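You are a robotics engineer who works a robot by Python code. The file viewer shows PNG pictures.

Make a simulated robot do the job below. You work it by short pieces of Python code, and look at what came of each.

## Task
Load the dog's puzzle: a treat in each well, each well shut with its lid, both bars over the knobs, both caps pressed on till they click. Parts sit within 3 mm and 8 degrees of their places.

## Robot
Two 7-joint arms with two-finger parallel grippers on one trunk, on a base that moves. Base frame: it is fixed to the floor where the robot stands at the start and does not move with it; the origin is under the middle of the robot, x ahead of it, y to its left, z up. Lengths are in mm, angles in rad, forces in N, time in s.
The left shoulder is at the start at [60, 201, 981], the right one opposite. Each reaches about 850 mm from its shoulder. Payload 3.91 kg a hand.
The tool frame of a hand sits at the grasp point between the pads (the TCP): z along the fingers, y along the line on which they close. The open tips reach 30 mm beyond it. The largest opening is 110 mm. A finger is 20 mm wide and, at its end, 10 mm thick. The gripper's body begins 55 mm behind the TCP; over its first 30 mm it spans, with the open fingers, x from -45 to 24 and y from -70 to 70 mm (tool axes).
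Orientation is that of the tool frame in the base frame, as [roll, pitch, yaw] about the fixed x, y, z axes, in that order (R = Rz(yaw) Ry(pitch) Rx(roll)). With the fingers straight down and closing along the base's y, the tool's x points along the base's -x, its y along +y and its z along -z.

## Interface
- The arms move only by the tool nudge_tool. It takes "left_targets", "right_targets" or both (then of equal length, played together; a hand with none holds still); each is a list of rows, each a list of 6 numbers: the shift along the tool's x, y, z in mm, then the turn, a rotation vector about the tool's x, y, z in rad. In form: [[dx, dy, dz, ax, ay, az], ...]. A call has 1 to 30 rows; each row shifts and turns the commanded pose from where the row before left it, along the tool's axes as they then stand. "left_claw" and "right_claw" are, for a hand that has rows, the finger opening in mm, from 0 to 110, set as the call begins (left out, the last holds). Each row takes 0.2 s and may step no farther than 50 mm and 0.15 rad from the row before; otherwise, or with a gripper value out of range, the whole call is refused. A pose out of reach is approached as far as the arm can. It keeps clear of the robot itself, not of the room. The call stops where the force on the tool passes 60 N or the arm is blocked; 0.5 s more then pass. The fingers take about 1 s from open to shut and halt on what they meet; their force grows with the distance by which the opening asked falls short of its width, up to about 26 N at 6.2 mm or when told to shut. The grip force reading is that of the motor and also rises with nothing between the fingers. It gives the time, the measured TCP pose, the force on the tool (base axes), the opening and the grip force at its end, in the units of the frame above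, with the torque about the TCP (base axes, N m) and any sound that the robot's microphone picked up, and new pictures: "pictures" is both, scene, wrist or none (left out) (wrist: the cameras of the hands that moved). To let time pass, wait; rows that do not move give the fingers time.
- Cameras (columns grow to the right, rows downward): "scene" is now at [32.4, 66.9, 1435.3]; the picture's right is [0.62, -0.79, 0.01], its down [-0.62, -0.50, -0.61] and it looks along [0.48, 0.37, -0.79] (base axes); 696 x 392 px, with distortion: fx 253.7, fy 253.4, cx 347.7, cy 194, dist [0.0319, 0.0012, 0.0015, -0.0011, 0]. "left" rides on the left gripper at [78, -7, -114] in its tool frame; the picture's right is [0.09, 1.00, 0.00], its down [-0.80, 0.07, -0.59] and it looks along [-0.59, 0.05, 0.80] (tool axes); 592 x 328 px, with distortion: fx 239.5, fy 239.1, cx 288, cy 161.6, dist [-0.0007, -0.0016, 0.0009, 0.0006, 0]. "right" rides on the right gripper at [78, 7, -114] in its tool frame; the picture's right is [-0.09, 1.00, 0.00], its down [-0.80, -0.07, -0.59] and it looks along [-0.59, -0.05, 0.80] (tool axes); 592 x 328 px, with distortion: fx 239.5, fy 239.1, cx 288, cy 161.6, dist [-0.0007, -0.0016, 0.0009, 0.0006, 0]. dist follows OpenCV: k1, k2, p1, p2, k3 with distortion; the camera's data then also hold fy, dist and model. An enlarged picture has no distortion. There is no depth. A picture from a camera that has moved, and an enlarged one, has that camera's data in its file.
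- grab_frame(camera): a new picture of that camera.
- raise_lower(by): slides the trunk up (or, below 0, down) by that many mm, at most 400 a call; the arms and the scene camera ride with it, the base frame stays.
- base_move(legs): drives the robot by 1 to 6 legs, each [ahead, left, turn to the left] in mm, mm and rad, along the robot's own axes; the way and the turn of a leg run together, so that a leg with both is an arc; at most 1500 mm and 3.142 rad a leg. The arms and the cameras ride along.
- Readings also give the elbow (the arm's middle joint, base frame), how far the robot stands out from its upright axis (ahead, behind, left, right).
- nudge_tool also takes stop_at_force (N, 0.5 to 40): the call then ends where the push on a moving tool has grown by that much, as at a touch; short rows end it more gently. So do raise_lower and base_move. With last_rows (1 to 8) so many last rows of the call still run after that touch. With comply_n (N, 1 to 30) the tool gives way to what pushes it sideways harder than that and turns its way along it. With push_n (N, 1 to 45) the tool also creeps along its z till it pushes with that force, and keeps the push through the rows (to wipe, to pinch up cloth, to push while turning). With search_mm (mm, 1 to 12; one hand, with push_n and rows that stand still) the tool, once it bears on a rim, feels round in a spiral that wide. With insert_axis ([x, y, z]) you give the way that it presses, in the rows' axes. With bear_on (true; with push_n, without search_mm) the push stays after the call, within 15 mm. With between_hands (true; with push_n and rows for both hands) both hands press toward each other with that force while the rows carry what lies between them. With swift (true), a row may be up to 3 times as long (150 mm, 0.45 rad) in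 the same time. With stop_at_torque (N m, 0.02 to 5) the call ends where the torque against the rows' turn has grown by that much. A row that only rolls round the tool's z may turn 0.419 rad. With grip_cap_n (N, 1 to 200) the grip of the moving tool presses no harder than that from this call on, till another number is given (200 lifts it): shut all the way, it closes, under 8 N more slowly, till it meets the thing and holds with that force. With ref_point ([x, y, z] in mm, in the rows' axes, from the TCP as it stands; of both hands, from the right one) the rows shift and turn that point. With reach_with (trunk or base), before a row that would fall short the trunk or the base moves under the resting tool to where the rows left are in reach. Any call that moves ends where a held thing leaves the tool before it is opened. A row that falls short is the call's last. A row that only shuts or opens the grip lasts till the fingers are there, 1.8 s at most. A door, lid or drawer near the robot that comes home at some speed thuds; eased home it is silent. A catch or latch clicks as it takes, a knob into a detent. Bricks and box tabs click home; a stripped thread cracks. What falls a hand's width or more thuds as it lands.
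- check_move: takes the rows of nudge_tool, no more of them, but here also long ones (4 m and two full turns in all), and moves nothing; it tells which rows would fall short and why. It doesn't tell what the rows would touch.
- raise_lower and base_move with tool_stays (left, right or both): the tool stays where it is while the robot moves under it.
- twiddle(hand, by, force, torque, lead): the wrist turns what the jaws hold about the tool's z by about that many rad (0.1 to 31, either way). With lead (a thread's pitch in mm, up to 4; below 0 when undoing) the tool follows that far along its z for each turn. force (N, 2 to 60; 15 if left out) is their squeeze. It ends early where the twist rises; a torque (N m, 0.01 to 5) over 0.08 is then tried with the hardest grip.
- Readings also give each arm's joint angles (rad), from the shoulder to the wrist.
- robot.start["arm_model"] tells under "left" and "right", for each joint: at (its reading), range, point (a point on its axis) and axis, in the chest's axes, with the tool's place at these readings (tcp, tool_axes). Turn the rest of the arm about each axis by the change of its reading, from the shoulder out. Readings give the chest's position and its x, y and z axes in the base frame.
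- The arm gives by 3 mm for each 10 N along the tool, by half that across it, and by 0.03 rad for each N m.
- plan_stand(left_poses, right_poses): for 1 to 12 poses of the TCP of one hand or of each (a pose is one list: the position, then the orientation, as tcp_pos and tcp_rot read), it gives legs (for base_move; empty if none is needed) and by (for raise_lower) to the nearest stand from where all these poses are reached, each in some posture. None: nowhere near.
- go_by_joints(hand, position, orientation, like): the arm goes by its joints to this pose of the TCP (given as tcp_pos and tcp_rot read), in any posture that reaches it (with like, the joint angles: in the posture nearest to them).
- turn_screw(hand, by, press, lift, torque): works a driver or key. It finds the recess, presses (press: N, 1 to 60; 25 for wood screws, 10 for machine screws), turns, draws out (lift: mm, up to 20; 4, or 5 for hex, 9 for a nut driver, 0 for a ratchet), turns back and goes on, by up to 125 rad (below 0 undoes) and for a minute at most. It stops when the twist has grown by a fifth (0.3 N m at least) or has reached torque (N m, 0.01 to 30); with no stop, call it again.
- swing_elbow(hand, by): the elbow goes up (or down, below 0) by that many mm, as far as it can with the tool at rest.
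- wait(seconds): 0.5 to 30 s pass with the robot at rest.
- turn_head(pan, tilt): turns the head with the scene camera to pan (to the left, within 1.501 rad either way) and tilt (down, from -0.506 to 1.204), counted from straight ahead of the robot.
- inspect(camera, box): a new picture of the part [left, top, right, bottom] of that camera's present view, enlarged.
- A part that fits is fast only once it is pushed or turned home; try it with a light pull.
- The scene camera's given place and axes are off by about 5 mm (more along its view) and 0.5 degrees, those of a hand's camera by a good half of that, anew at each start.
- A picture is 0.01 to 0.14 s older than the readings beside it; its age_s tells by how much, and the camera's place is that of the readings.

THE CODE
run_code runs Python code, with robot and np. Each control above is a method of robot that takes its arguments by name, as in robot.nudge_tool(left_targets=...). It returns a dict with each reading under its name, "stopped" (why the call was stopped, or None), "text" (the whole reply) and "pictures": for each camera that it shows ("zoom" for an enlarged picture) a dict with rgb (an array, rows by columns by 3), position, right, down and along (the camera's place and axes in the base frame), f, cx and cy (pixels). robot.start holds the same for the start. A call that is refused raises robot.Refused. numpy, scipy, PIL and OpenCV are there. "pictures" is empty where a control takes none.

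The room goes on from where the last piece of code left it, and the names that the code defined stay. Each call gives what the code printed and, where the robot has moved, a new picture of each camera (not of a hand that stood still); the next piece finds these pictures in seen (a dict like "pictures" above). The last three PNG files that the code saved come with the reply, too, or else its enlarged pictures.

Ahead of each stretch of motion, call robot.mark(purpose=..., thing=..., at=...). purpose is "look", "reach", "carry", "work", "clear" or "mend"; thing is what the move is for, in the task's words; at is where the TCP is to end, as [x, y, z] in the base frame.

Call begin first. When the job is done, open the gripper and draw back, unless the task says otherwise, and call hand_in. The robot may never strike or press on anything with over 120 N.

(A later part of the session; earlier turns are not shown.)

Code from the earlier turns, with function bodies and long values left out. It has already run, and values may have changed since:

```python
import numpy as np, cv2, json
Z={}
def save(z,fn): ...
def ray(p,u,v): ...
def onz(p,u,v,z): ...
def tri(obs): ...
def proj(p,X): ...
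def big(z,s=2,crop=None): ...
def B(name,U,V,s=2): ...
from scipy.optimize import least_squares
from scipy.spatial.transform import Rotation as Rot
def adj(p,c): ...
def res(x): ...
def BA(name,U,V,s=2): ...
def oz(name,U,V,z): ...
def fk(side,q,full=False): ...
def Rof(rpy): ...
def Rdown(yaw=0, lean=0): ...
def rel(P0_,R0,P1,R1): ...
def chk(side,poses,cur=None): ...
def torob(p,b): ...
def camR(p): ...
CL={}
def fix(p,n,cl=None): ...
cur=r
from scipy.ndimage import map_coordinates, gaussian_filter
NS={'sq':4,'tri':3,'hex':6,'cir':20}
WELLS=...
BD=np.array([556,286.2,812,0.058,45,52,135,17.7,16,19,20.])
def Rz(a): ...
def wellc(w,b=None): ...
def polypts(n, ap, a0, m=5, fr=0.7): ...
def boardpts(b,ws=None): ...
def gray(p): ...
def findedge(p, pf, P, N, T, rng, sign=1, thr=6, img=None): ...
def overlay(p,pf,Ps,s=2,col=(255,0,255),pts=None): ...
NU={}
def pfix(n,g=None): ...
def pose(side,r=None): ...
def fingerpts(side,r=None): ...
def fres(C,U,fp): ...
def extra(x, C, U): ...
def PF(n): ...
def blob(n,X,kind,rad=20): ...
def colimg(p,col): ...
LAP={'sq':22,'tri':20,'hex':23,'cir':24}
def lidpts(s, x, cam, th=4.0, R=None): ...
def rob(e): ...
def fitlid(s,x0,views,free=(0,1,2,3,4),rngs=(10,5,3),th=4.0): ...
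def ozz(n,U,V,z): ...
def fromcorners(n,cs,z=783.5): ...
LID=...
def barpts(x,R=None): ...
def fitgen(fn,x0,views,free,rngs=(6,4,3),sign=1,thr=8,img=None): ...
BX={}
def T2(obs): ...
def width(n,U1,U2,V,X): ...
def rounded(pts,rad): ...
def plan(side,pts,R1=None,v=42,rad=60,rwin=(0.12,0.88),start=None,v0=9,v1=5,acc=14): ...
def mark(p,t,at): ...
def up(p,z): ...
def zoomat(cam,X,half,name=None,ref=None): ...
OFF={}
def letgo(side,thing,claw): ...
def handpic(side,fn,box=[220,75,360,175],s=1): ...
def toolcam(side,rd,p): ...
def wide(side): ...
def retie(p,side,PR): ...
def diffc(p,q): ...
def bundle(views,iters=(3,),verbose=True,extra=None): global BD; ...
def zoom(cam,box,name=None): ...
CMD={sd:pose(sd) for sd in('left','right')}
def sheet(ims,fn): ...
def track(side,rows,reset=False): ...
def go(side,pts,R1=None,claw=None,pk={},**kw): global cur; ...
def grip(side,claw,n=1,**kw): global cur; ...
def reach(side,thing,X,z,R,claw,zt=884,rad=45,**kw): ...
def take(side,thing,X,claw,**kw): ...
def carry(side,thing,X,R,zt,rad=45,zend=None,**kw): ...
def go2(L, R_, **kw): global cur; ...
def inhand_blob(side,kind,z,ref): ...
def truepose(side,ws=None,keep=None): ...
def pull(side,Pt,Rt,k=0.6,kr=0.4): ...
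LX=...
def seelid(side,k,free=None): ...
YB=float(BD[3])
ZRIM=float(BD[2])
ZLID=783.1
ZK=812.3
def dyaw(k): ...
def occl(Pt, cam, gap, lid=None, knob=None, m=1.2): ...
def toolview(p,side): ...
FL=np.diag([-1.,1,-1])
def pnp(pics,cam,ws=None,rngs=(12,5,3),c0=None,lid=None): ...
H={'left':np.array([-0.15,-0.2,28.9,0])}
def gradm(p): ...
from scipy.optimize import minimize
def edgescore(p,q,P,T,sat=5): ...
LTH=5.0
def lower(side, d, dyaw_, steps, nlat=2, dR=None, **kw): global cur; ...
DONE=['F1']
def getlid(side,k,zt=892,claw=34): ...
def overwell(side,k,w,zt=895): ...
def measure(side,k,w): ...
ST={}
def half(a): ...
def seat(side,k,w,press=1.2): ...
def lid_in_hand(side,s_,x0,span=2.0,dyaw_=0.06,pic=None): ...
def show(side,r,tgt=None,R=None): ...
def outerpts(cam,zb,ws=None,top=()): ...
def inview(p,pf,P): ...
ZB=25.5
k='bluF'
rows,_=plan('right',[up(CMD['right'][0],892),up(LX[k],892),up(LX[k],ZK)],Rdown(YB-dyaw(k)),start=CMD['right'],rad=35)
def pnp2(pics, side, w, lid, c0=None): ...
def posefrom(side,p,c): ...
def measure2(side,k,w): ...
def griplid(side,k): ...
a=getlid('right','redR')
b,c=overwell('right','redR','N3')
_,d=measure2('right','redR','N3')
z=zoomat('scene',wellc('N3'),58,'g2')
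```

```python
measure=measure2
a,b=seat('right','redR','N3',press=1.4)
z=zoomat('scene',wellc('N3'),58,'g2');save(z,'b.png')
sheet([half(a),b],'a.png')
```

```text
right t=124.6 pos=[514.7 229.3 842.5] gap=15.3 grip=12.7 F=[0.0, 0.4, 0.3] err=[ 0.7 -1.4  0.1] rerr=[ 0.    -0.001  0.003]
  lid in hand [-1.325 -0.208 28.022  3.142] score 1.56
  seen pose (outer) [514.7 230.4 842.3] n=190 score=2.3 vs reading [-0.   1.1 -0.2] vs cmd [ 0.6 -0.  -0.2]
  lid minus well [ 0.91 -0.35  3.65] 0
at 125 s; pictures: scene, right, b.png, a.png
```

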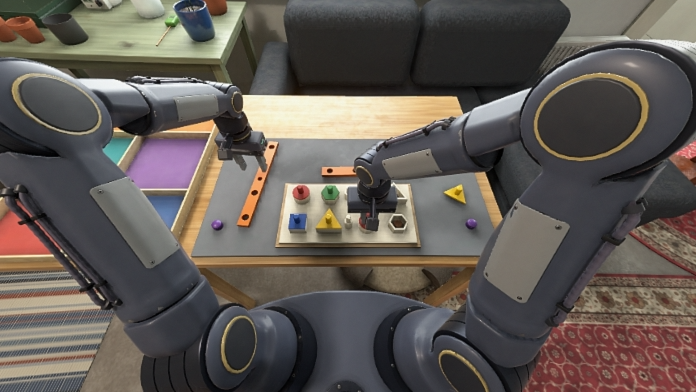

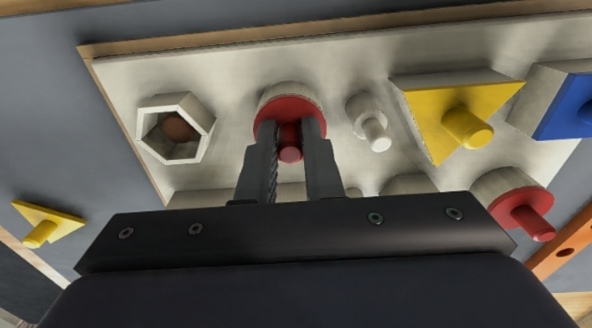

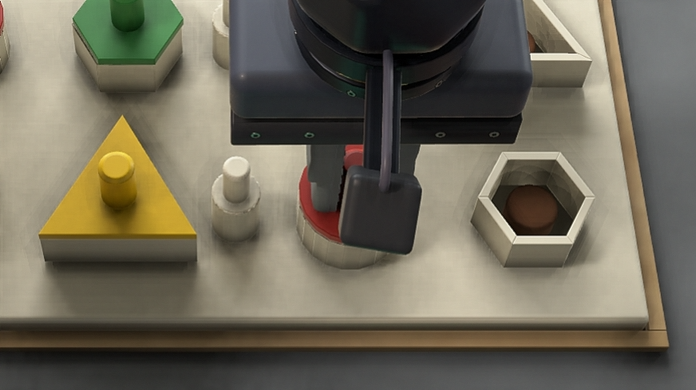

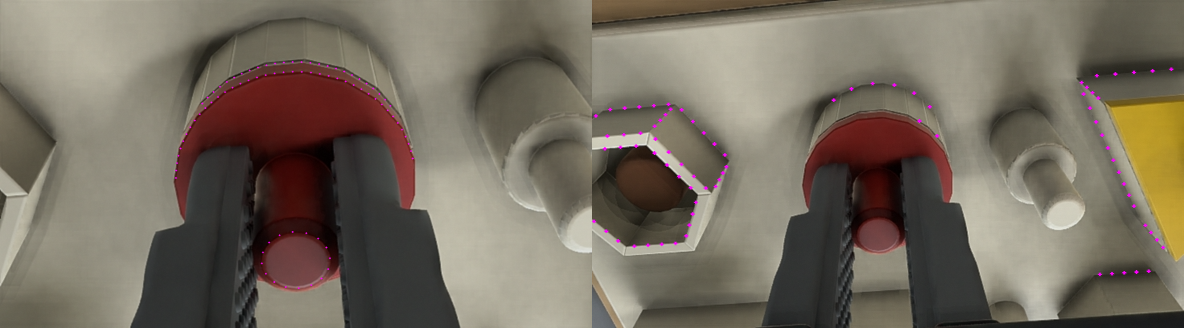

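```python
DONE.append('N3');pull('right',ST['Pt'],ST['Rt'])
letgo('right','lid',30)
a=getlid('right','yelR')
b,c=overwell('right','yelR','F4',zt=885)
z=zoomat('scene',wellc('F4'),58,'g2');save(z,'b.png')
sheet([half(a),half(b),c],'a.png')
```

```text
right t=125.4 pos=[514.  229.  842.5] gap=30.1 grip=0.1 F=[-0.1, -0.2, -0.3] err=[-0.5 -1.4  0.2] rerr=[-0.     0.002  0.001]
right t=128.5 pos=[639.4 -39.  812.8] gap=34.4 grip=0.1 F=[0.2, -1.2, -0.4] err=[-1.8 -0.4  0.5] rerr=[-0.002 -0.004 -0.001]
right t=129.4 pos=[639.4 -39.1 813.2] gap=15.0 grip=12.8 F=[1.0, 0.7, 2.0] err=[-1.4 -0.4  0.8] rerr=[-0.001 -0.002 -0.001]
  lid in hand [-0.7   -0.236 29.615  3.145] score 1.63
right t=132.0 pos=[610.9 153.  855.1] gap=15.0 grip=12.4 F=[0.2, 0.0, 0.3] err=[-0.1 -0.3 -2.1] rerr=[ 0.002  0.    -0.002]
  lid in hand [-0.611 -0.238 29.615  3.147] score 1.8
  seen pose (outer) [610.8 153.6 855.7] n=137 score=1.9 vs reading [-0.1  0.6  0.6] vs cmd [-0.2  0.4 -1.1]
  lid minus well [-0.34  0.36 15.48] 0.003
at 132 s; pictures: scene, right, b.png, a.png
```

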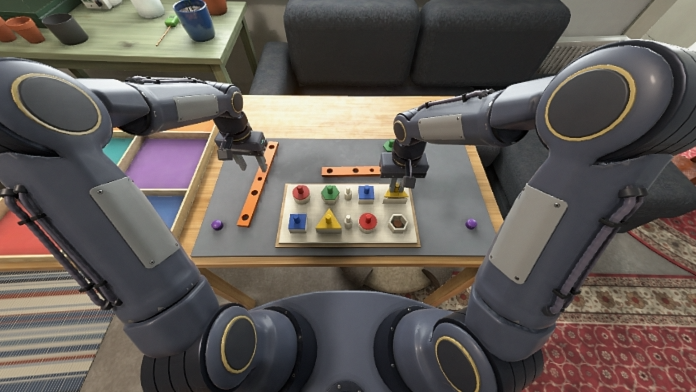

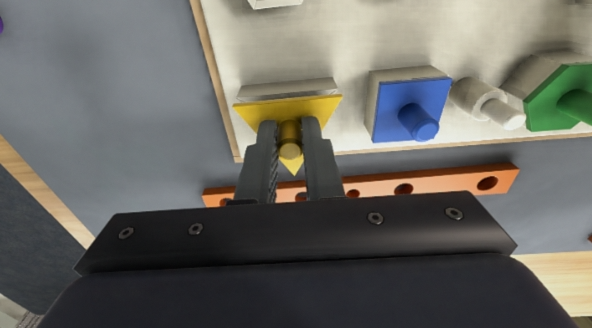

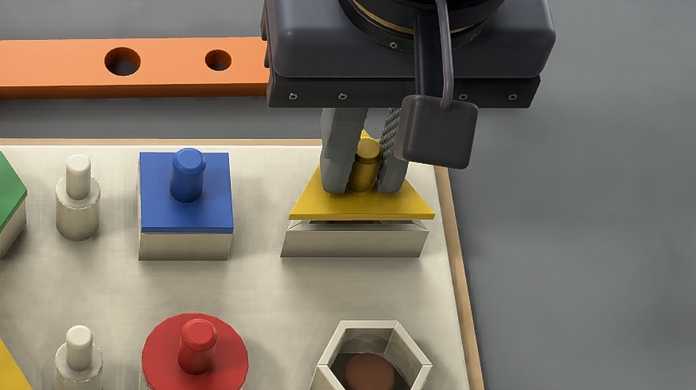

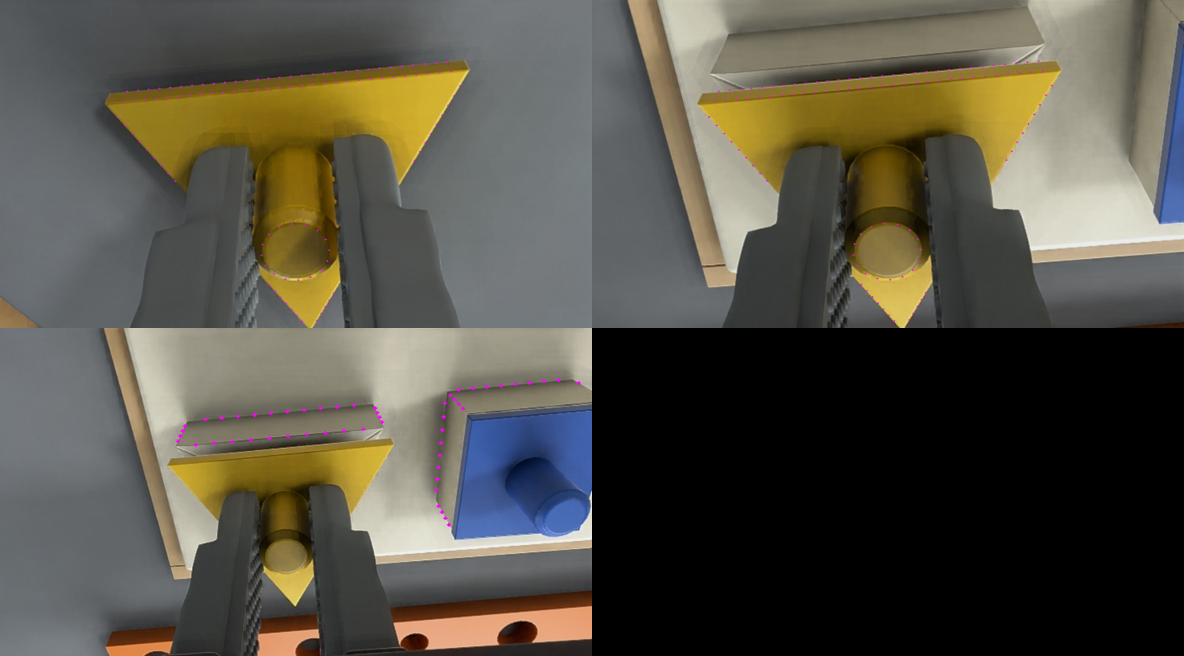

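```python
ST['e'][:2]*=0.4
a,b=seat('right','yelR','F4',press=1.6)
z=zoomat('scene',wellc('F4'),58,'g2');save(z,'b.png')
sheet([half(a),b],'a.png')
```

```text
right t=133.7 pos=[612.8 152.5 844.9] gap=15.0 grip=12.2 F=[0.6, 1.0, 0.0] err=[ 1.8 -0.8  0.8] rerr=[0.001 0.    0.002]
  lid in hand [-1.033 -0.227 29.615  3.146] score 1.51
  seen pose (outer) [612.  153.4 845.9] n=136 score=1.92 vs reading [-0.8  0.9  1. ] vs cmd [0.7 0.3 1.7]
  lid minus well [1.31 0.22 5.69] 0.003
at 134 s; pictures: scene, right, b.png, a.png
```

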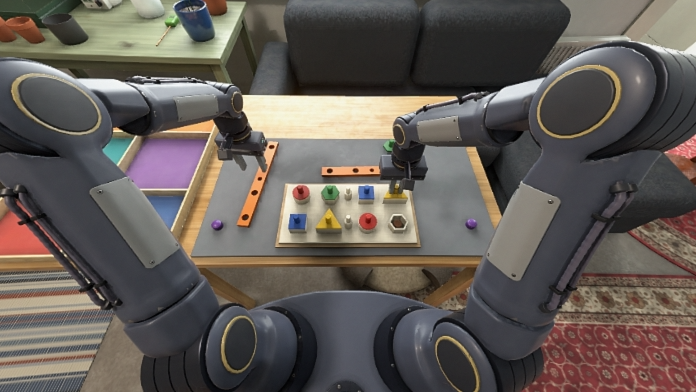

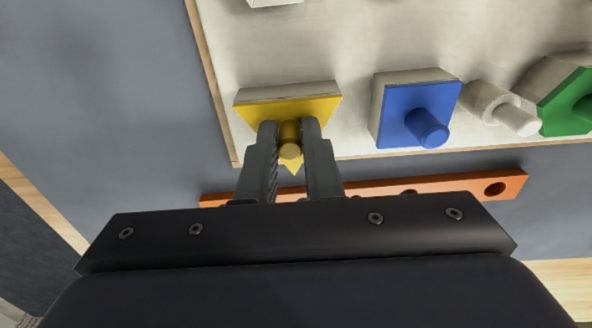

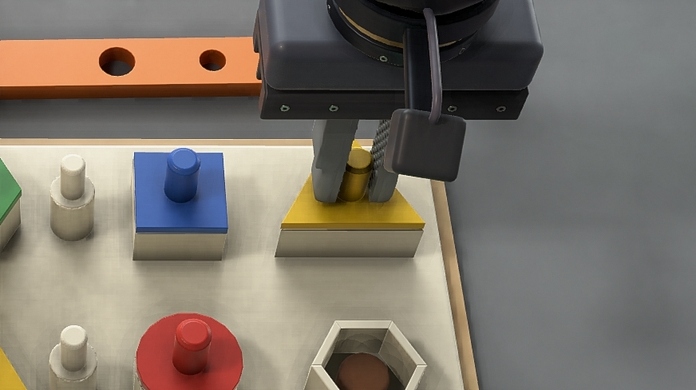

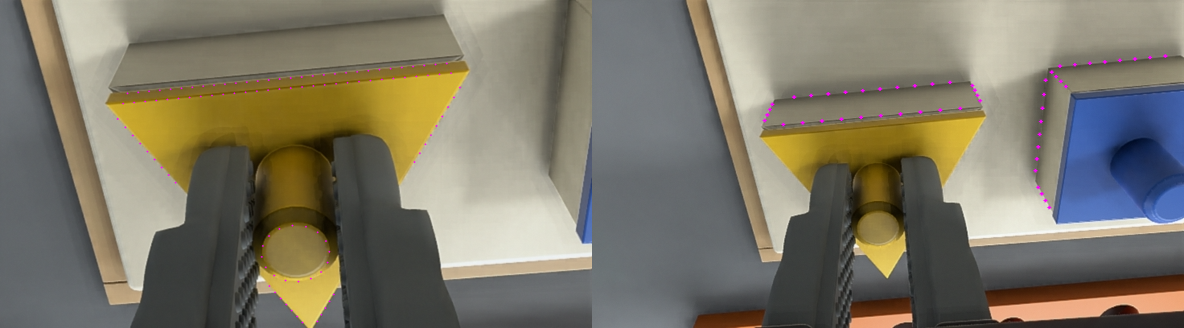

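```python
pull('right',ST['Pt'],ST['Rt'])
mark('work','lid',CMD['right'][0]-[0.9,0.2,2])
lower('right',[-0.9,-0.2],0,[0.8,0.8,0.6],nlat=1,stop_at_force=6)
a,b=measure('right','yelR','F4')
sheet([half(a),b],'a.png')
```

```text
right t=135.0 pos=[611.6 153.7 845.8] gap=14.9 grip=12.3 F=[-0.3, -0.1, -0.1] err=[0.7 0.6 2.8] rerr=[ 0.001 -0.     0.   ] stopped in row 3 (right hand): the force on the tool changed by as much as was asked; the commanded pose now lies on the row's line, as far along as the tool got
  lid in hand [-1.054 -0.205 29.615  3.146] score 1.47
  seen pose (outer) [610.9 154.  845.3] n=105 score=1.92 vs reading [-0.7  0.3 -0.5] vs cmd [-0.7  0.3 -0.5]
  lid minus well [0.21 0.82 5.06] 0.002
at 135 s; pictures: scene, a.png
```

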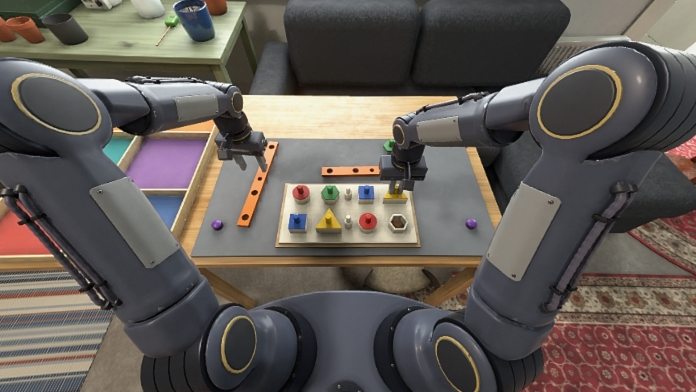

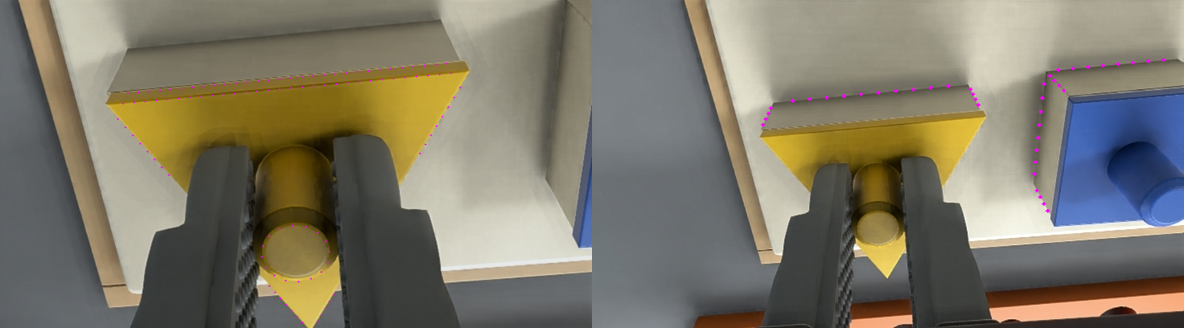

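```python
DONE.append('F4');pull('right',ST['Pt'],ST['Rt'])
letgo('right','lid',30)
a=getlid('right','grnF')
b,c=overwell('right','grnF','N4',zt=897)
z=zoomat('scene',wellc('N4'),58,'g2');save(z,'b.png')
sheet([half(a),half(b),c],'a.png')
```

```text
right t=135.7 pos=[611.7 152.8 844.2] gap=30.2 grip=0.0 F=[-0.1, 0.1, -0.3] err=[ 0.5 -1.1 -1.3] rerr=[ 0.     0.002 -0.   ]
right t=138.4 pos=[822.6 151.4 811.7] gap=34.1 grip=0.1 F=[0.7, -0.9, -0.2] err=[-1.4 -0.8 -0.6] rerr=[-0.004 -0.003 -0.001]
right t=139.2 pos=[823.4 152.3 811.9] gap=14.4 grip=15.7 F=[0.2, -0.8, -1.0] err=[-0.3  0.2 -0.3] rerr=[-0.003 -0.    -0.001]
  lid in hand [-1.178 -0.54  28.906  3.147] score 1.27
right t=142.2 pos=[516.7 148.9 856.5] gap=14.4 grip=16.0 F=[0.0, 0.0, -0.7] err=[-2.   0.7 -0. ] rerr=[-0.005  0.003 -0.004]
  lid in hand [-0.737 -0.221 28.906  3.141] score 1.72
  seen pose (outer) [517.9 149.4 856.3] n=120 score=2.01 vs reading [ 1.2  0.5 -0.2] vs cmd [-0.4  1.  -0.2]
  lid minus well [-1.36  1.34 16.8 ] -0.006
at 142 s; pictures: scene, right, b.png, a.png
```

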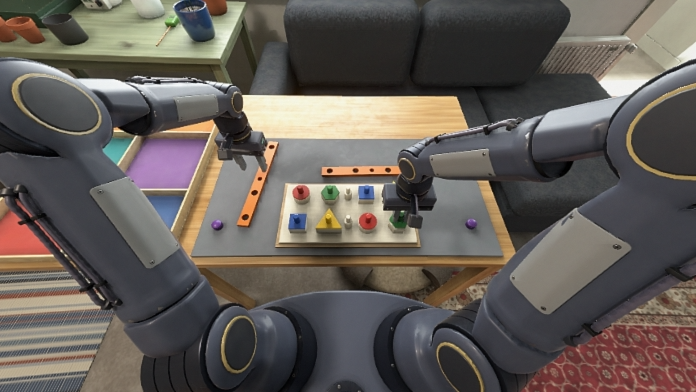

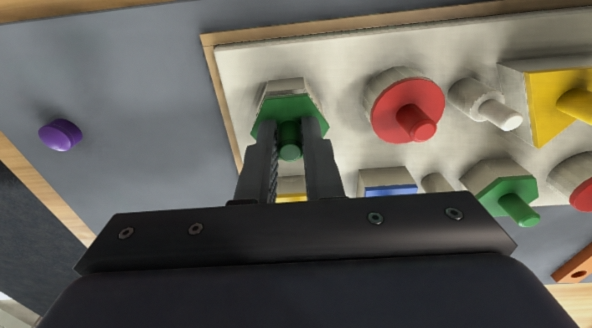

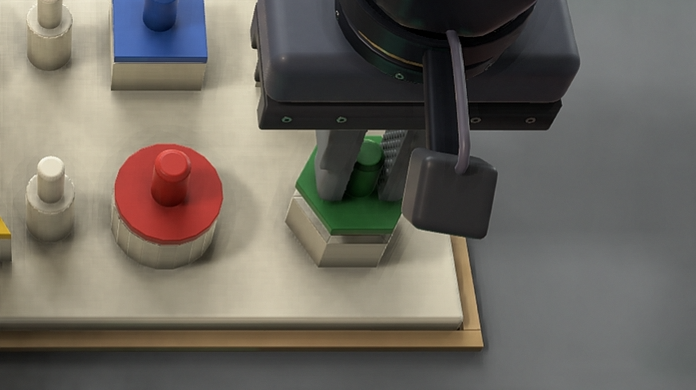

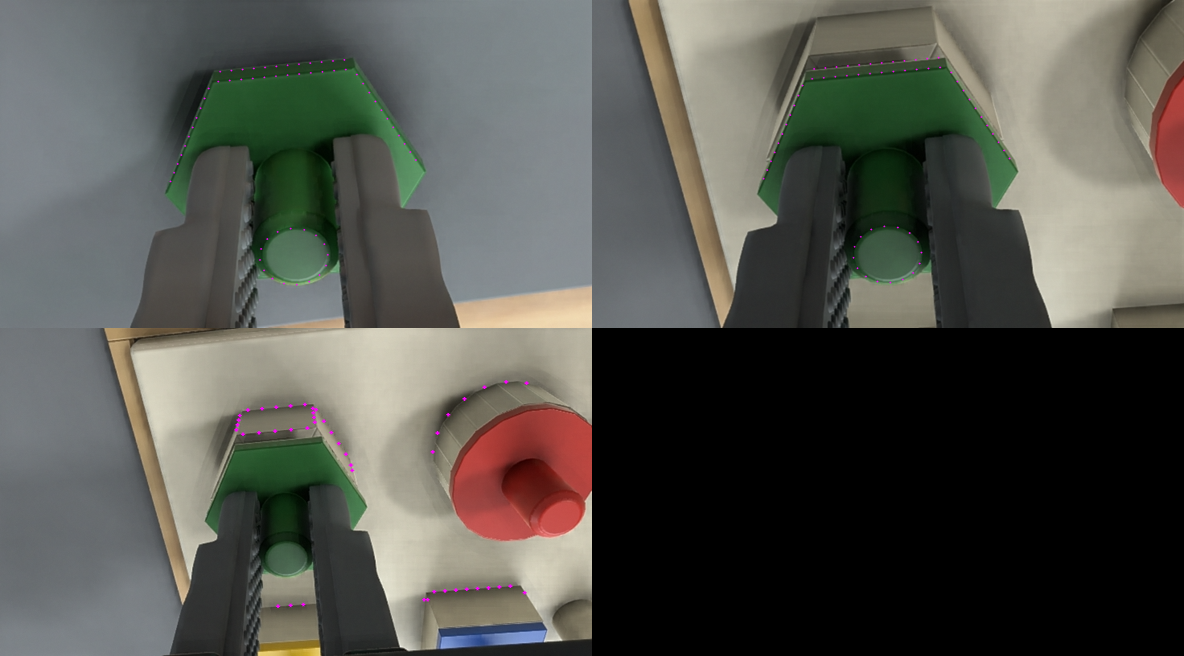

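```python
ST['e'][:2]*=[0.6,0.75]
a,b=seat('right','grnF','N4',press=2.0)
z=zoomat('scene',wellc('N4'),58,'g2');save(z,'b.png')
sheet([half(a),b],'a.png')
```

```text
right t=144.0 pos=[519.7 148.5 844.8] gap=14.4 grip=15.7 F=[0.7, 0.9, 1.7] err=[0.8 0.5 2.2] rerr=[ 0.003 -0.     0.001]
  lid in hand [-0.768 -0.215 28.906  3.142] score 1.73
  seen pose (outer) [519.6 147.7 843.1] n=101 score=1.95 vs reading [-0.1 -0.8 -1.7] vs cmd [ 0.6 -0.4  0.1]
  lid minus well [ 0.43 -0.2   3.59] 0.004
at 144 s; pictures: scene, right, b.png, a.png
```

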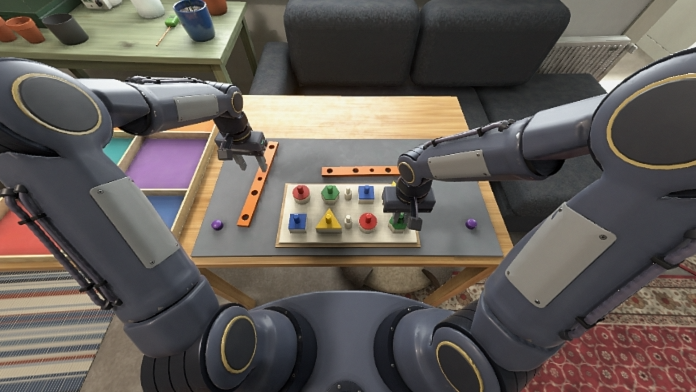

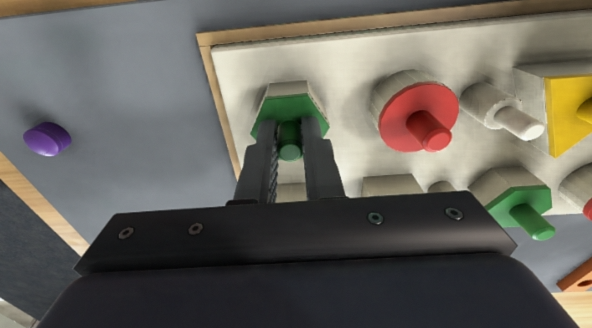

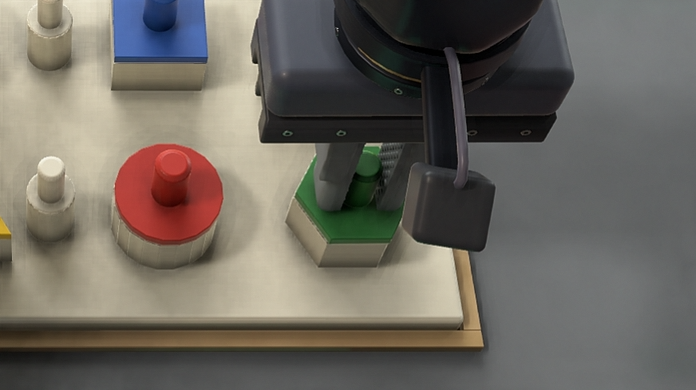

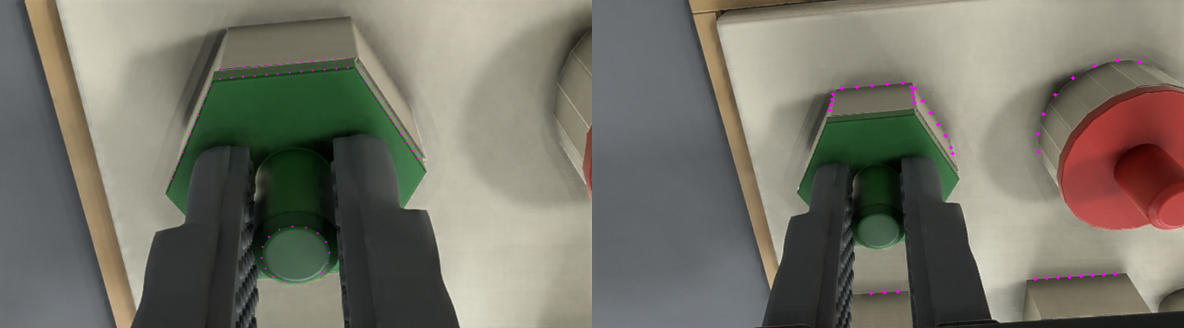

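```python
def plan(side,pts,R1=None,v=42,rad=60,rwin=(0.12,0.88),start=None,v0=9,v1=5,acc=14):
    P0_,R0=start or pose(side);R1=R0 if R1 is None else R1
    C=rounded([P0_]+list(pts),rad);s=np.r_[0,np.cumsum(np.linalg.norm(np.diff(C,axis=0),axis=1))];Ltot=max(s[-1],1e-6)
    rv=Rot.from_matrix(R0.T@R1).as_rotvec();ang=np.linalg.norm(rv)
    u=np.linspace(0,1,201);w=np.minimum(1,np.minimum(u,1-u)/0.15);F=np.cumsum(w);F=(F-F[0])/(F[-1]-F[0])
    if ang>0.02:v=min(v,0.145*Ltot*(rwin[1]-rwin[0])/ang*0.85)
    n=1
    while True:
        stp=np.array([min(v,v0+acc*i,v1+acc*(n-1-i)) for i in range(n)],float)
        if stp.sum()>=Ltot:break
        n+=1
    ss=np.cumsum(stp)/stp.sum()*Ltot;rows=[];Pp,Rp=P0_,R0;poses=[]
    for a in ss:
        P=np.array([np.interp(a,s,C[:,k]) for k in range(3)]);f=np.interp((a/Ltot-rwin[0])/(rwin[1]-rwin[0]),u,F)
        R=R0@Rot.from_rotvec(rv*f).as_matrix();rows.append([float(b) for b in rel(Pp,Rp,P,R)]);Pp,Rp=P,R;poses.append((P,R))
    return rows,poses
DONE.append('N4');pull('right',ST['Pt'],ST['Rt'])
for k in BX:
    x,n_,e=fitgen(barpts,BX[k],[(Z[n],PF(n)) for n in('s3','s4','s5','s9','s10','s11','s12','l7','l8','l9','r5','r6')],range(6),rngs=(3,3));BX[k]=x;print(k,x.round(3),n_,e)
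BF=BX['barF'];BL=BX['barL'];ZBAR=800.2
RF=Rdown(BF[3]+np.pi/2)
rows,poses=plan('right',[up(CMD['right'][0],892),up(BF,892),up(BF,ZBAR)],RF,start=CMD['right'],rad=35);print(len(rows),np.abs(np.array(rows)[:,5]).max(),robot.check_move(right_targets=rows)['text'])
letgo('right','lid',30)
reach('right','bar',BF,ZBAR,RF,50,zt=892,rad=35)
z=zoom('right',[180,0,400,200],'g1');save(overlay(z,fix(z,'right'),barpts(BF)[0]),'a.png')
print(cur['right_joint angles'])
```

```text
barF [713.898 217.087 783.282   0.078   9.759   7.171] 519 0.29
barL [658.668 564.925 783.029  -1.626   9.739   7.164] 366 0.26
19 0.1386349214327337 every row is in reach
right t=144.8 pos=[518.9 146.2 842.8] gap=29.9 grip=0.1 F=[-0.5, -0.2, 0.6] err=[-0.5 -1.7 -0.3] rerr=[ 0.001 -0.     0.   ]
right t=148.9 pos=[714.7 217.  801.6] gap=49.8 grip=0.0 F=[0.0, 0.6, -1.0] err=[ 0.8 -0.1  1.4] rerr=[-0.001  0.001 -0.003]
[-0.143, 0.956, 0.157, 1.365, -0.565, 0.995, -0.997]
at 149 s; pictures: scene, right, a.png
```

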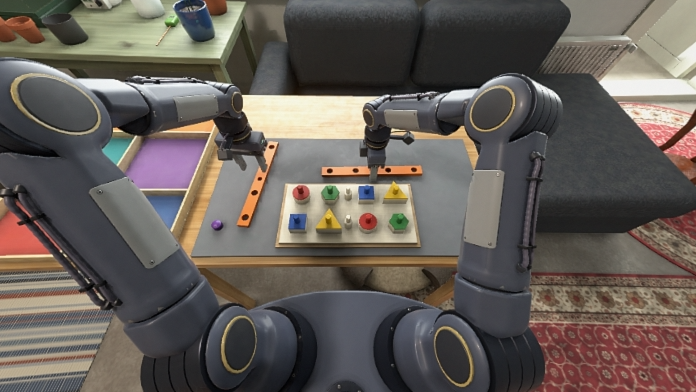

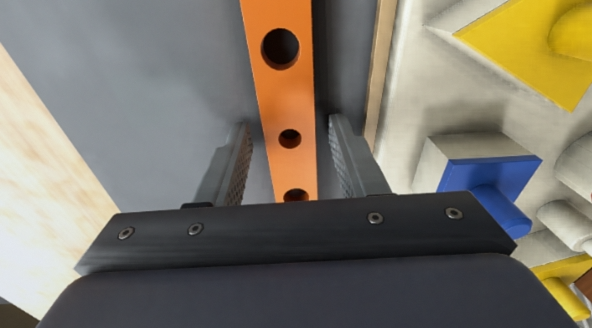

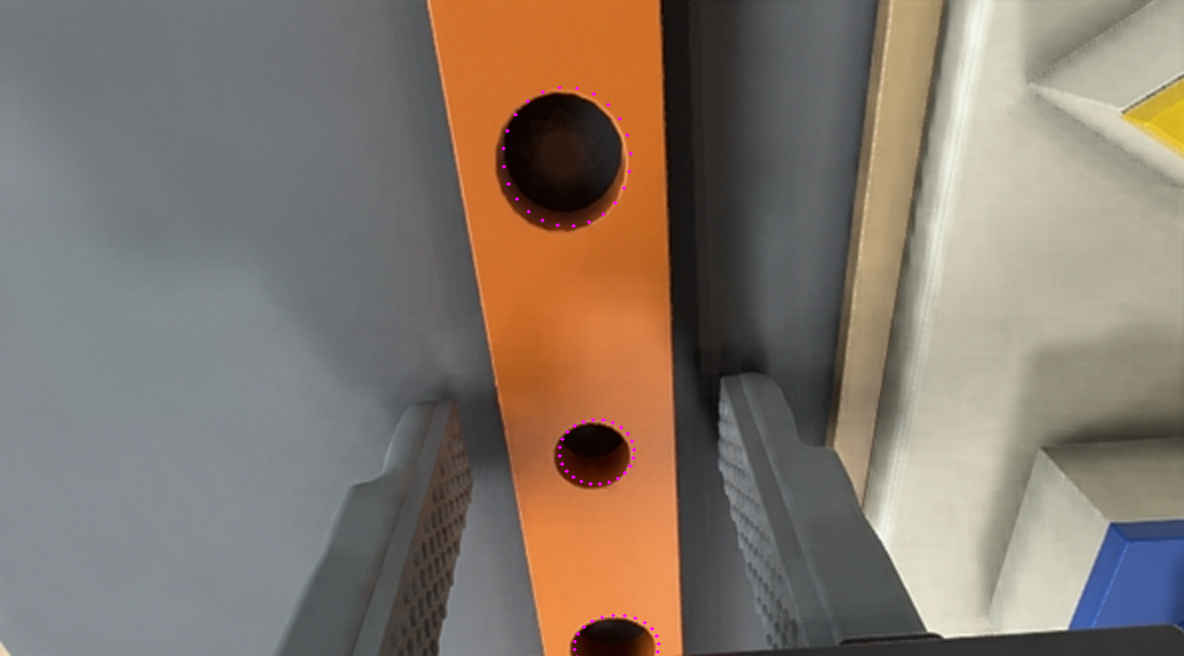

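```python
def barlocal(hw=16.0,r1=9.8,r0=7.2):
    o=[[],[],[]]
    for yy in(-135,-52,0,52,135):
        P,N,T=polypts(36,r0 if yy==0 else r1,0,1);o[0].append(P+[0,yy,0]);o[1].append(N);o[2].append(T)
    ys=np.arange(-156,157,4.)
    for s_ in(-1,1):
        o[0].append(np.stack([s_*hw+0*ys,ys,0*ys],1));o[1].append(np.tile([-s_,0,0.],(len(ys),1)));o[2].append(np.tile([0,1.,0],(len(ys),1)))
    return [np.vstack(a) for a in o]
RB0=FL@Rz(np.pi/2)  # bar axes in tool axes: its length lies along the tool's x
def barR(x): return Rot.from_rotvec([x[3],x[4],x[5]]).as_matrix()@RB0
def bar_in_hand(side,x0,rngs=(10,5,3),sig=[3,3,1,.004,.01,.02]):
    pics=[zoom(side,[200,0,380,100]),zoom(side,[200,100,380,200])];gap=cur[side+'_finger_gap'];x=np.array(x0,float)
    L,N,T=barlocal();qs=[toolview(p,side) for p in pics];cam=qs[0]['position']
    for rng in rngs:
        R=barR(x);P=L@R.T+x[:3];vis=~occl(P,cam,gap,m=1.5);obs=[]
        for p,q in zip(pics,qs):
            e,n,ok=findedge(p,q,P,N@R.T,T@R.T,rng,sign=1,thr=5,img=gaussian_filter(p['rgb'][...,0].astype(float),0.7));obs.append((q,e,n,ok&vis))
        def res(y):
            P=L@barR(y).T+y[:3]
            return np.concatenate([rob(((proj(q,P[ok])-e[ok])*n[ok]).sum(1)/0.7) for q,e,n,ok in obs]+[(y-x0)/sig*2])
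        r=least_squares(res,x,x_scale='jac');x=r.x
    print('  bar in hand',x[:3].round(2),x[3:].round(4),len(r.fun),round(float(np.median(abs(r.fun))*0.7),2))
    P=L@barR(x).T+x[:3]
    return x,np.vstack([overlay(p,q,P[ob[3]],s=1) for p,q,ob in zip(pics,qs,obs)])
mark('reach','bar',CMD['right'][0]);grip('right',22)
xb,a=bar_in_hand('right',np.array([0,0,17.8,0,0,0]));save(a,'a.png');H['right']=xb
```

```text
right t=149.7 pos=[714.5 217.4 801.9] gap=31.6 grip=25.6 F=[-1.0, 0.6, -0.3] err=[0.4 0.3 1.4] rerr=[-0.001  0.002 -0.002]
  bar in hand [-0.56 -0.2  18.13] [ 0.0001 -0.0068 -0.0041] 112 0.33
at 150 s; pictures: scene, right, a.png
```

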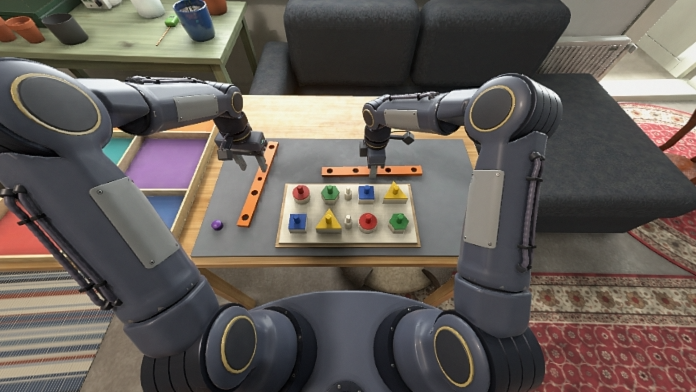

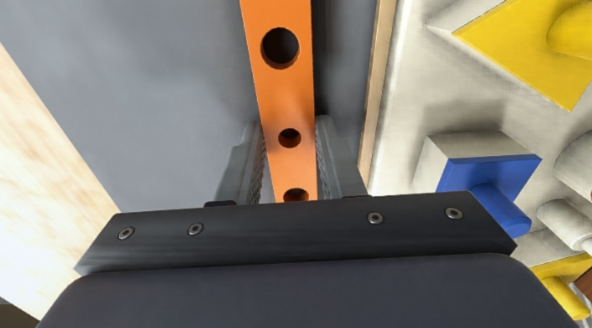

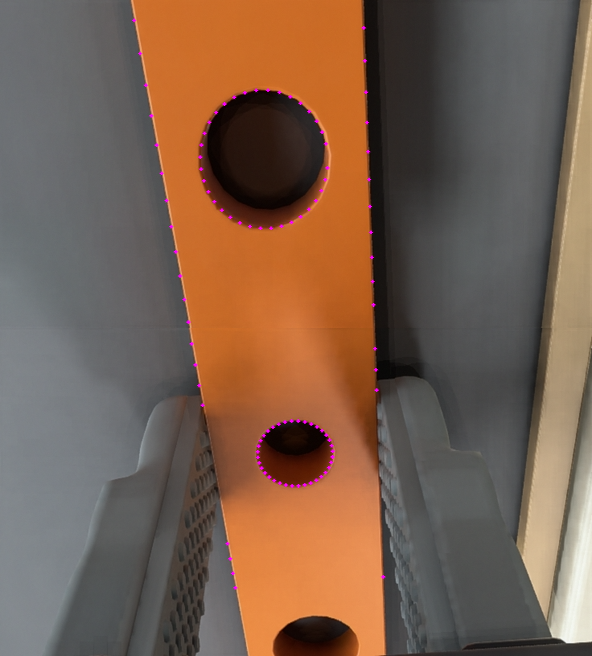

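```python
def post(row): return BD[:3]+Rz(BD[3])@[row*46,0,0]
def scenefit(pics,ws=None):
    # scene camera pose from the wells' feet
    c0=CL['scene']+NU['s_1'];cam=fix(pics[0],'scene',c0)['position'];P,N,T=outerpts(cam,ZB,ws);ms=[inview(p,fix(p,'scene',c0),P) for p in pics];Rk=camR(pics[0])
    sc=lambda c:np.concatenate([edgescore(p,fix(p,'scene',c),P[m],T[m],sat=2) for p,m in zip(pics,ms) if m.any()]).mean()
    g=[c0+np.r_[Rk.T@[a,b,0],0,0,0] for a in np.arange(-5,5.1,.4) for b in np.arange(-5,5.1,.4)]
    cb=max(g,key=sc);S_=np.array([1,1,2,.002,.002,.004])
    r=minimize(lambda y:-sc(cb+y*S_)+0.003*(((cb+y*S_-c0)/[2,2,2,.002,.002,.003])**2).sum(),np.zeros(6),method='Nelder-Mead',options=dict(initial_simplex=np.vstack([np.zeros(6),0.3*np.eye(6)]),xatol=0.01,fatol=1e-4))
    c=cb+r.x*S_;print('  scene fit',(Rk@(c-c0)[:3]).round(1),(c-c0)[3:].round(4),round(sc(c),2));return c,P
def knobtop(w,views,z=None):
    s_=WELLS[w][0];x0=np.r_[wellc(w)[:2],z or ZRIM+LTH+26.5]
    P,N,T=polypts(24,5.7,0,1)
    sc=lambda d:np.concatenate([edgescore(p,pf,P+x0+[d[0],d[1],0],T,sat=2) for p,pf in views if inview(p,pf,P+x0).all()]).mean()
    d=max([(a,b) for a in np.arange(-2.4,2.5,.15) for b in np.arange(-2.4,2.5,.15)],key=sc);return np.round(d,2),round(float(sc(d)),2)
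sp=[zoom('scene',[272,172,372,237]),zoom('scene',[328,172,428,237])];cs,Pv=scenefit(sp)
vs=[(p,fix(p,'scene',cs)) for p in sp]
KN={w:knobtop(w,vs) for w in WELLS};print(KN)
save(overlay(*vs[0],np.vstack([Pv]+[polypts(12,5.7,0,1)[0]+up(wellc(w)+[*KN[w][0],0],ZRIM+LTH+26.5) for w in WELLS])),'c.png')
OFF['right']=xb[:3].copy()
carry('right','bar',up(post(1)+[0.3,0,0],858),Rdown(YB+np.pi/2),886,rad=40)
xb,a=bar_in_hand('right',H['right']);H['right']=xb
pics=wide('right');save(big(pics[1]),'a.png')
z=zoom('scene',[275,160,425,235]);save(big(z),'b.png')
```

```text
scene fit [ 0.   0.2 -0.3] [ 0.     -0.      0.0003] 1.97
{'N1': (array([-0.75,  0.3 ]), 2.0), 'N2': (array([-1.35, -0.3 ]), 2.1), 'N3': (array([ 0.15, -1.05]), 1.7), 'N4': (array([-0.3 , -0.75]), 1.65), 'F1': (array([ 0.75, -0.15]), 2.5), 'F2': (array([ 0.45, -0.9 ]), 2.29), 'F3': (array([ 0.75, -0.75]), 2.13), 'F4': (array([-0.15,  0.15]), 1.85)}
right t=151.7 pos=[603.9 287.4 876.8] gap=31.6 grip=25.7 F=[0.2, 0.2, -1.6] err=[-0.2  0.1  0.7] rerr=[0.002 0.001 0.003]
  bar in hand [-0.55 -0.35 18.03] [ 0.     -0.0101 -0.0033] 113 0.54
at 152 s; pictures: scene, right, c.png, a.png, b.png
```

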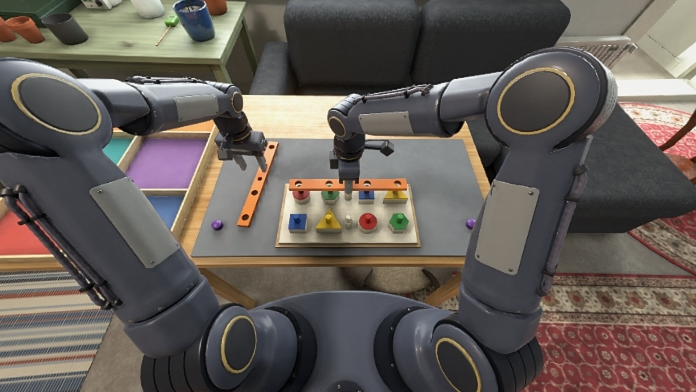

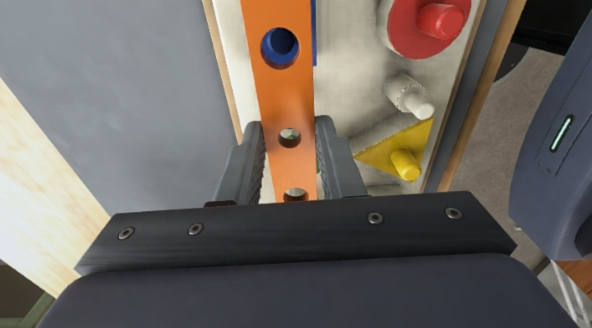

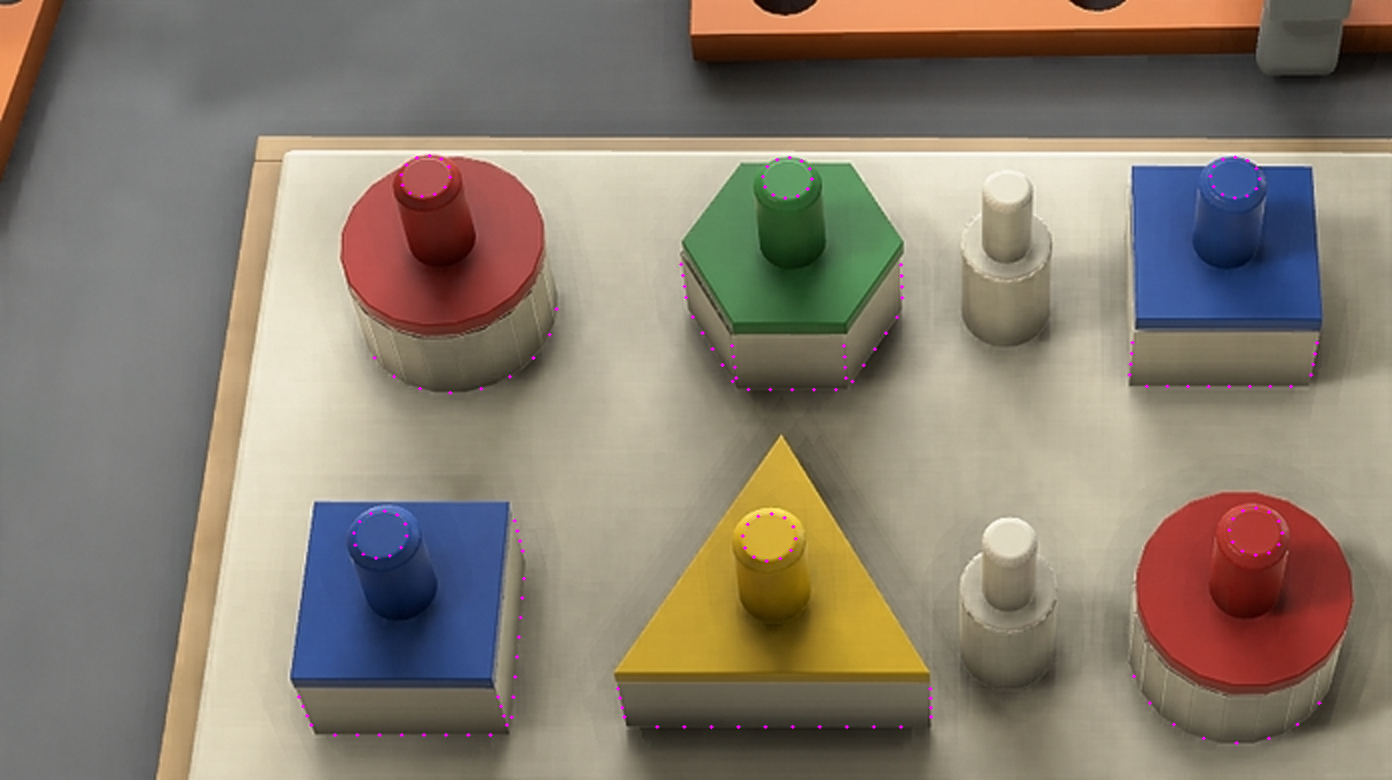

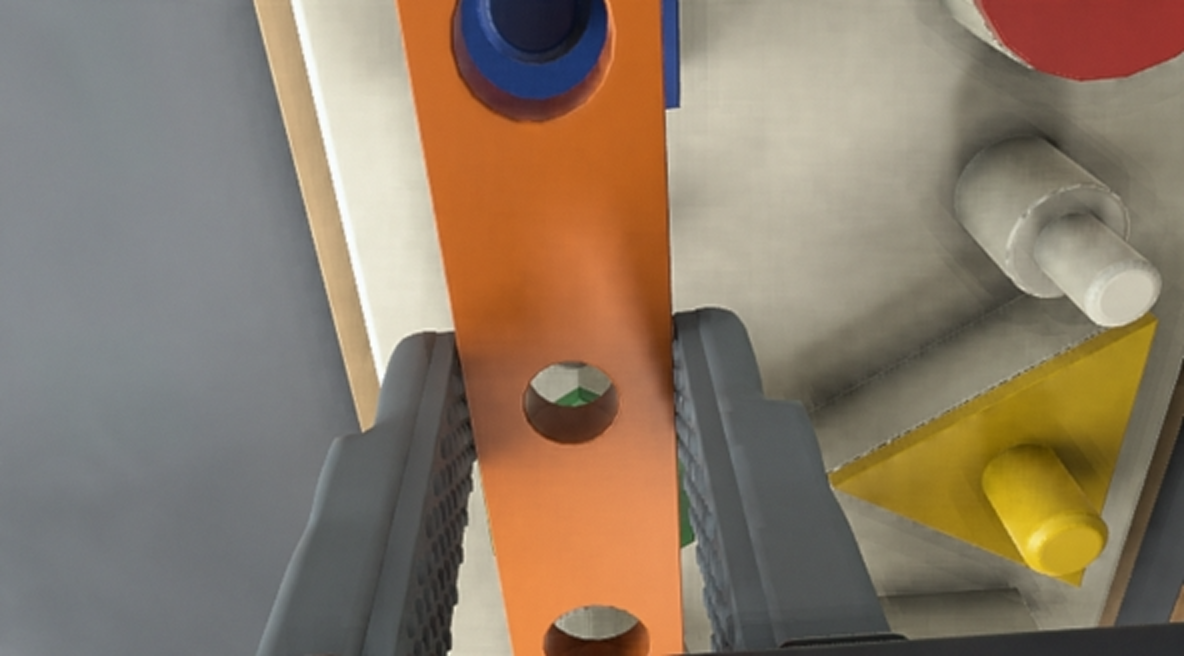

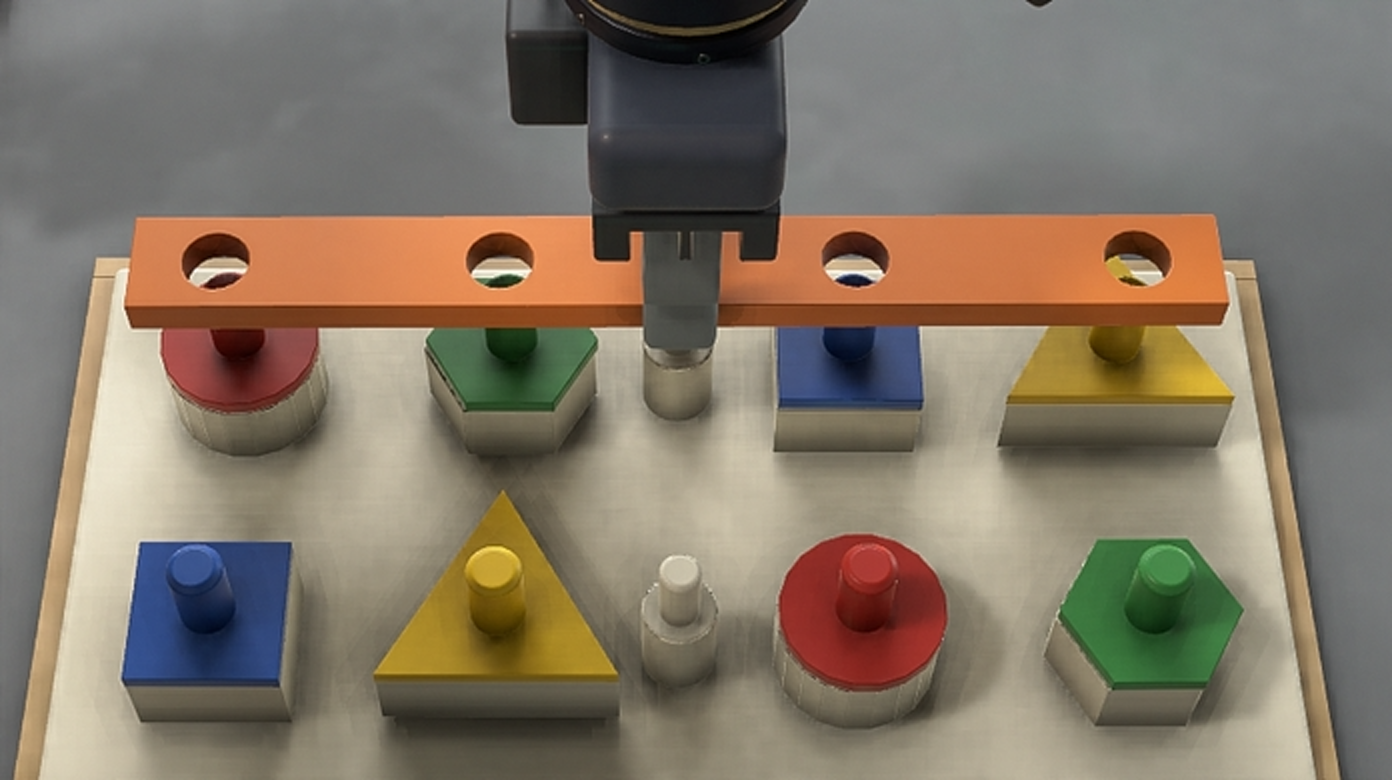

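```python
def handfit(side,pics,skiprow=None):
    c0=CL[side].copy();Pc,Rc=pics[0]['tcp'];camt=toolview(pics[0],side)['position'];gap=cur[side+'_finger_gap'];cam=fix(pics[0],side,c0)['position']
    ws=[w for w in WELLS if WELLS[w][1]!=skiprow]
    P,N,T=outerpts(cam,ZB,ws);Pk,_,Tk=polypts(24,5.7,0,1)
    for w in ws:P=np.vstack([P,Pk+up(wellc(w)+[*KN[w][0],0],ZRIM+LTH+26.5)]);T=np.vstack([T,Tk])
    vis=~occl((P-Pc)@Rc,camt,gap,m=2.5)
    ms=[vis&inview(p,fix(p,side,c0),P) for p in pics];Rk=camR(pics[0])
    sc=lambda c:np.concatenate([edgescore(p,fix(p,side,c),P[m],T[m],sat=2) for p,m in zip(pics,ms) if m.any()]).mean()
    g=[c0+np.r_[Rk.T@[a,b,d],0,0,0] for a in np.arange(-2.5,2.6,.5) for b in np.arange(-2.5,2.6,.5) for d in(-1.5,-.75,0,.75,1.5)]
    cb=max(g,key=sc);S_=np.array([1,1,1,.004,.004,.004])
    r=minimize(lambda y:-sc(cb+y*S_)+0.01*(((cb+y*S_-c0)/[1,1,1,.0015,.0015,.0015])**2).sum(),np.zeros(6),method='Nelder-Mead',options=dict(initial_simplex=np.vstack([np.zeros(6),0.3*np.eye(6)]),xatol=0.01,fatol=1e-4))
    c=cb+r.x*S_;Pt,Rt=posefrom(side,pics[0],c);print('  hand seen at',Pt.round(1),'vs reading',(Pt-Pc).round(1),'score',round(sc(c),2));return Pt,Rt,c,P[vis]
def barworld(x): return Rz(YB+x[5])@Rot.from_rotvec([x[3],x[4],0]).as_matrix()
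def measure_bar(side,row):
    xb,a=bar_in_hand(side,np.r_[H[side][:3],0,0,0]);H[side]=xb
    pics=wide(side);Pt,Rt,c,Pv=handfit(side,pics,row)
    Pb=Pt+Rt@xb[:3];Rb=Rt@barR(xb);d=Rb[:,1]*np.sign(Rb[1,1])
    print('  by hand camera: bar minus post',(Pb-post(row)).round(2),'yaw',round(np.arctan2(-d[0],d[1])-YB,4),'slope',round(d[2],4))
    sp=[zoom('scene',[272,165,372,247]),zoom('scene',[328,165,428,247])];cs,Ps=scenefit(sp);vs=[(p,fix(p,'scene',cs)) for p in sp]
    L,N,T=barlocal();m=abs(L[:,1])>32;L,N,T=L[m],N[m],T[m];x0=np.r_[Pb,0,0,0];x=x0.copy()
    for rng in(5,3):
        R=barworld(x);obs=[(pf,*findedge(p,pf,L@R.T+x[:3],N@R.T,T@R.T,rng,sign=0,thr=4,img=colimg(p,'org')*0.5+0.3*gaussian_filter(p['rgb'][...,0].astype(float),0.6))) for p,pf in vs]
        def res(y):
            P=L@barworld(y).T+y[:3]
            return np.concatenate([rob(((proj(pf,P[ok])-e[ok])*n[ok]).sum(1)/0.5) for pf,e,n,ok in obs]+[(y-x0)/[5,5,0.1,0.002,0.001,0.05]])
        r=least_squares(res,x,x_scale='jac');x=r.x
    print('  by scene camera: bar minus post',(x[:3]-post(row)).round(2),'slope,roll,yaw',x[3:].round(4),len(r.fun),round(float(np.median(abs(r.fun))*0.5),2))
    ST.update(Pt=Pt,Rt=Rt,eh=Pb-post(row),es=x[:3]-post(row),yh=np.arctan2(-d[0],d[1])-YB,ys=x[5])
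    P=L@barworld(x).T+x[:3]
    return np.hstack([overlay(p,pf,np.vstack([P,Ps]),s=1) for p,pf in vs]),np.hstack([overlay(p,fix(p,side,c),Pv,s=1) for p in(pics[0],pics[2])])
a,b=measure_bar('right',1);save(a,'a.png');save(b,'b.png')
```

```text
bar in hand [-0.54 -0.35 18.03] [-0.0001 -0.0078 -0.0033] 113 0.58
  hand seen at [603.3 287.6 877.7] vs reading [-0.6  0.2  0.9] score 1.31
  by hand camera: bar minus post [-0.42  0.37 49.11] yaw 0.0071 slope 0.0106
  scene fit [ 0.3 -0.3 -0.9] [ 0.0001 -0.0006 -0.0011] 1.77
  by scene camera: bar minus post [-1.39  0.74 49.03] slope,roll,yaw [ 0.0029 -0.0019  0.0084] 435 0.45
at 152 s; pictures: a.png, b.png
```

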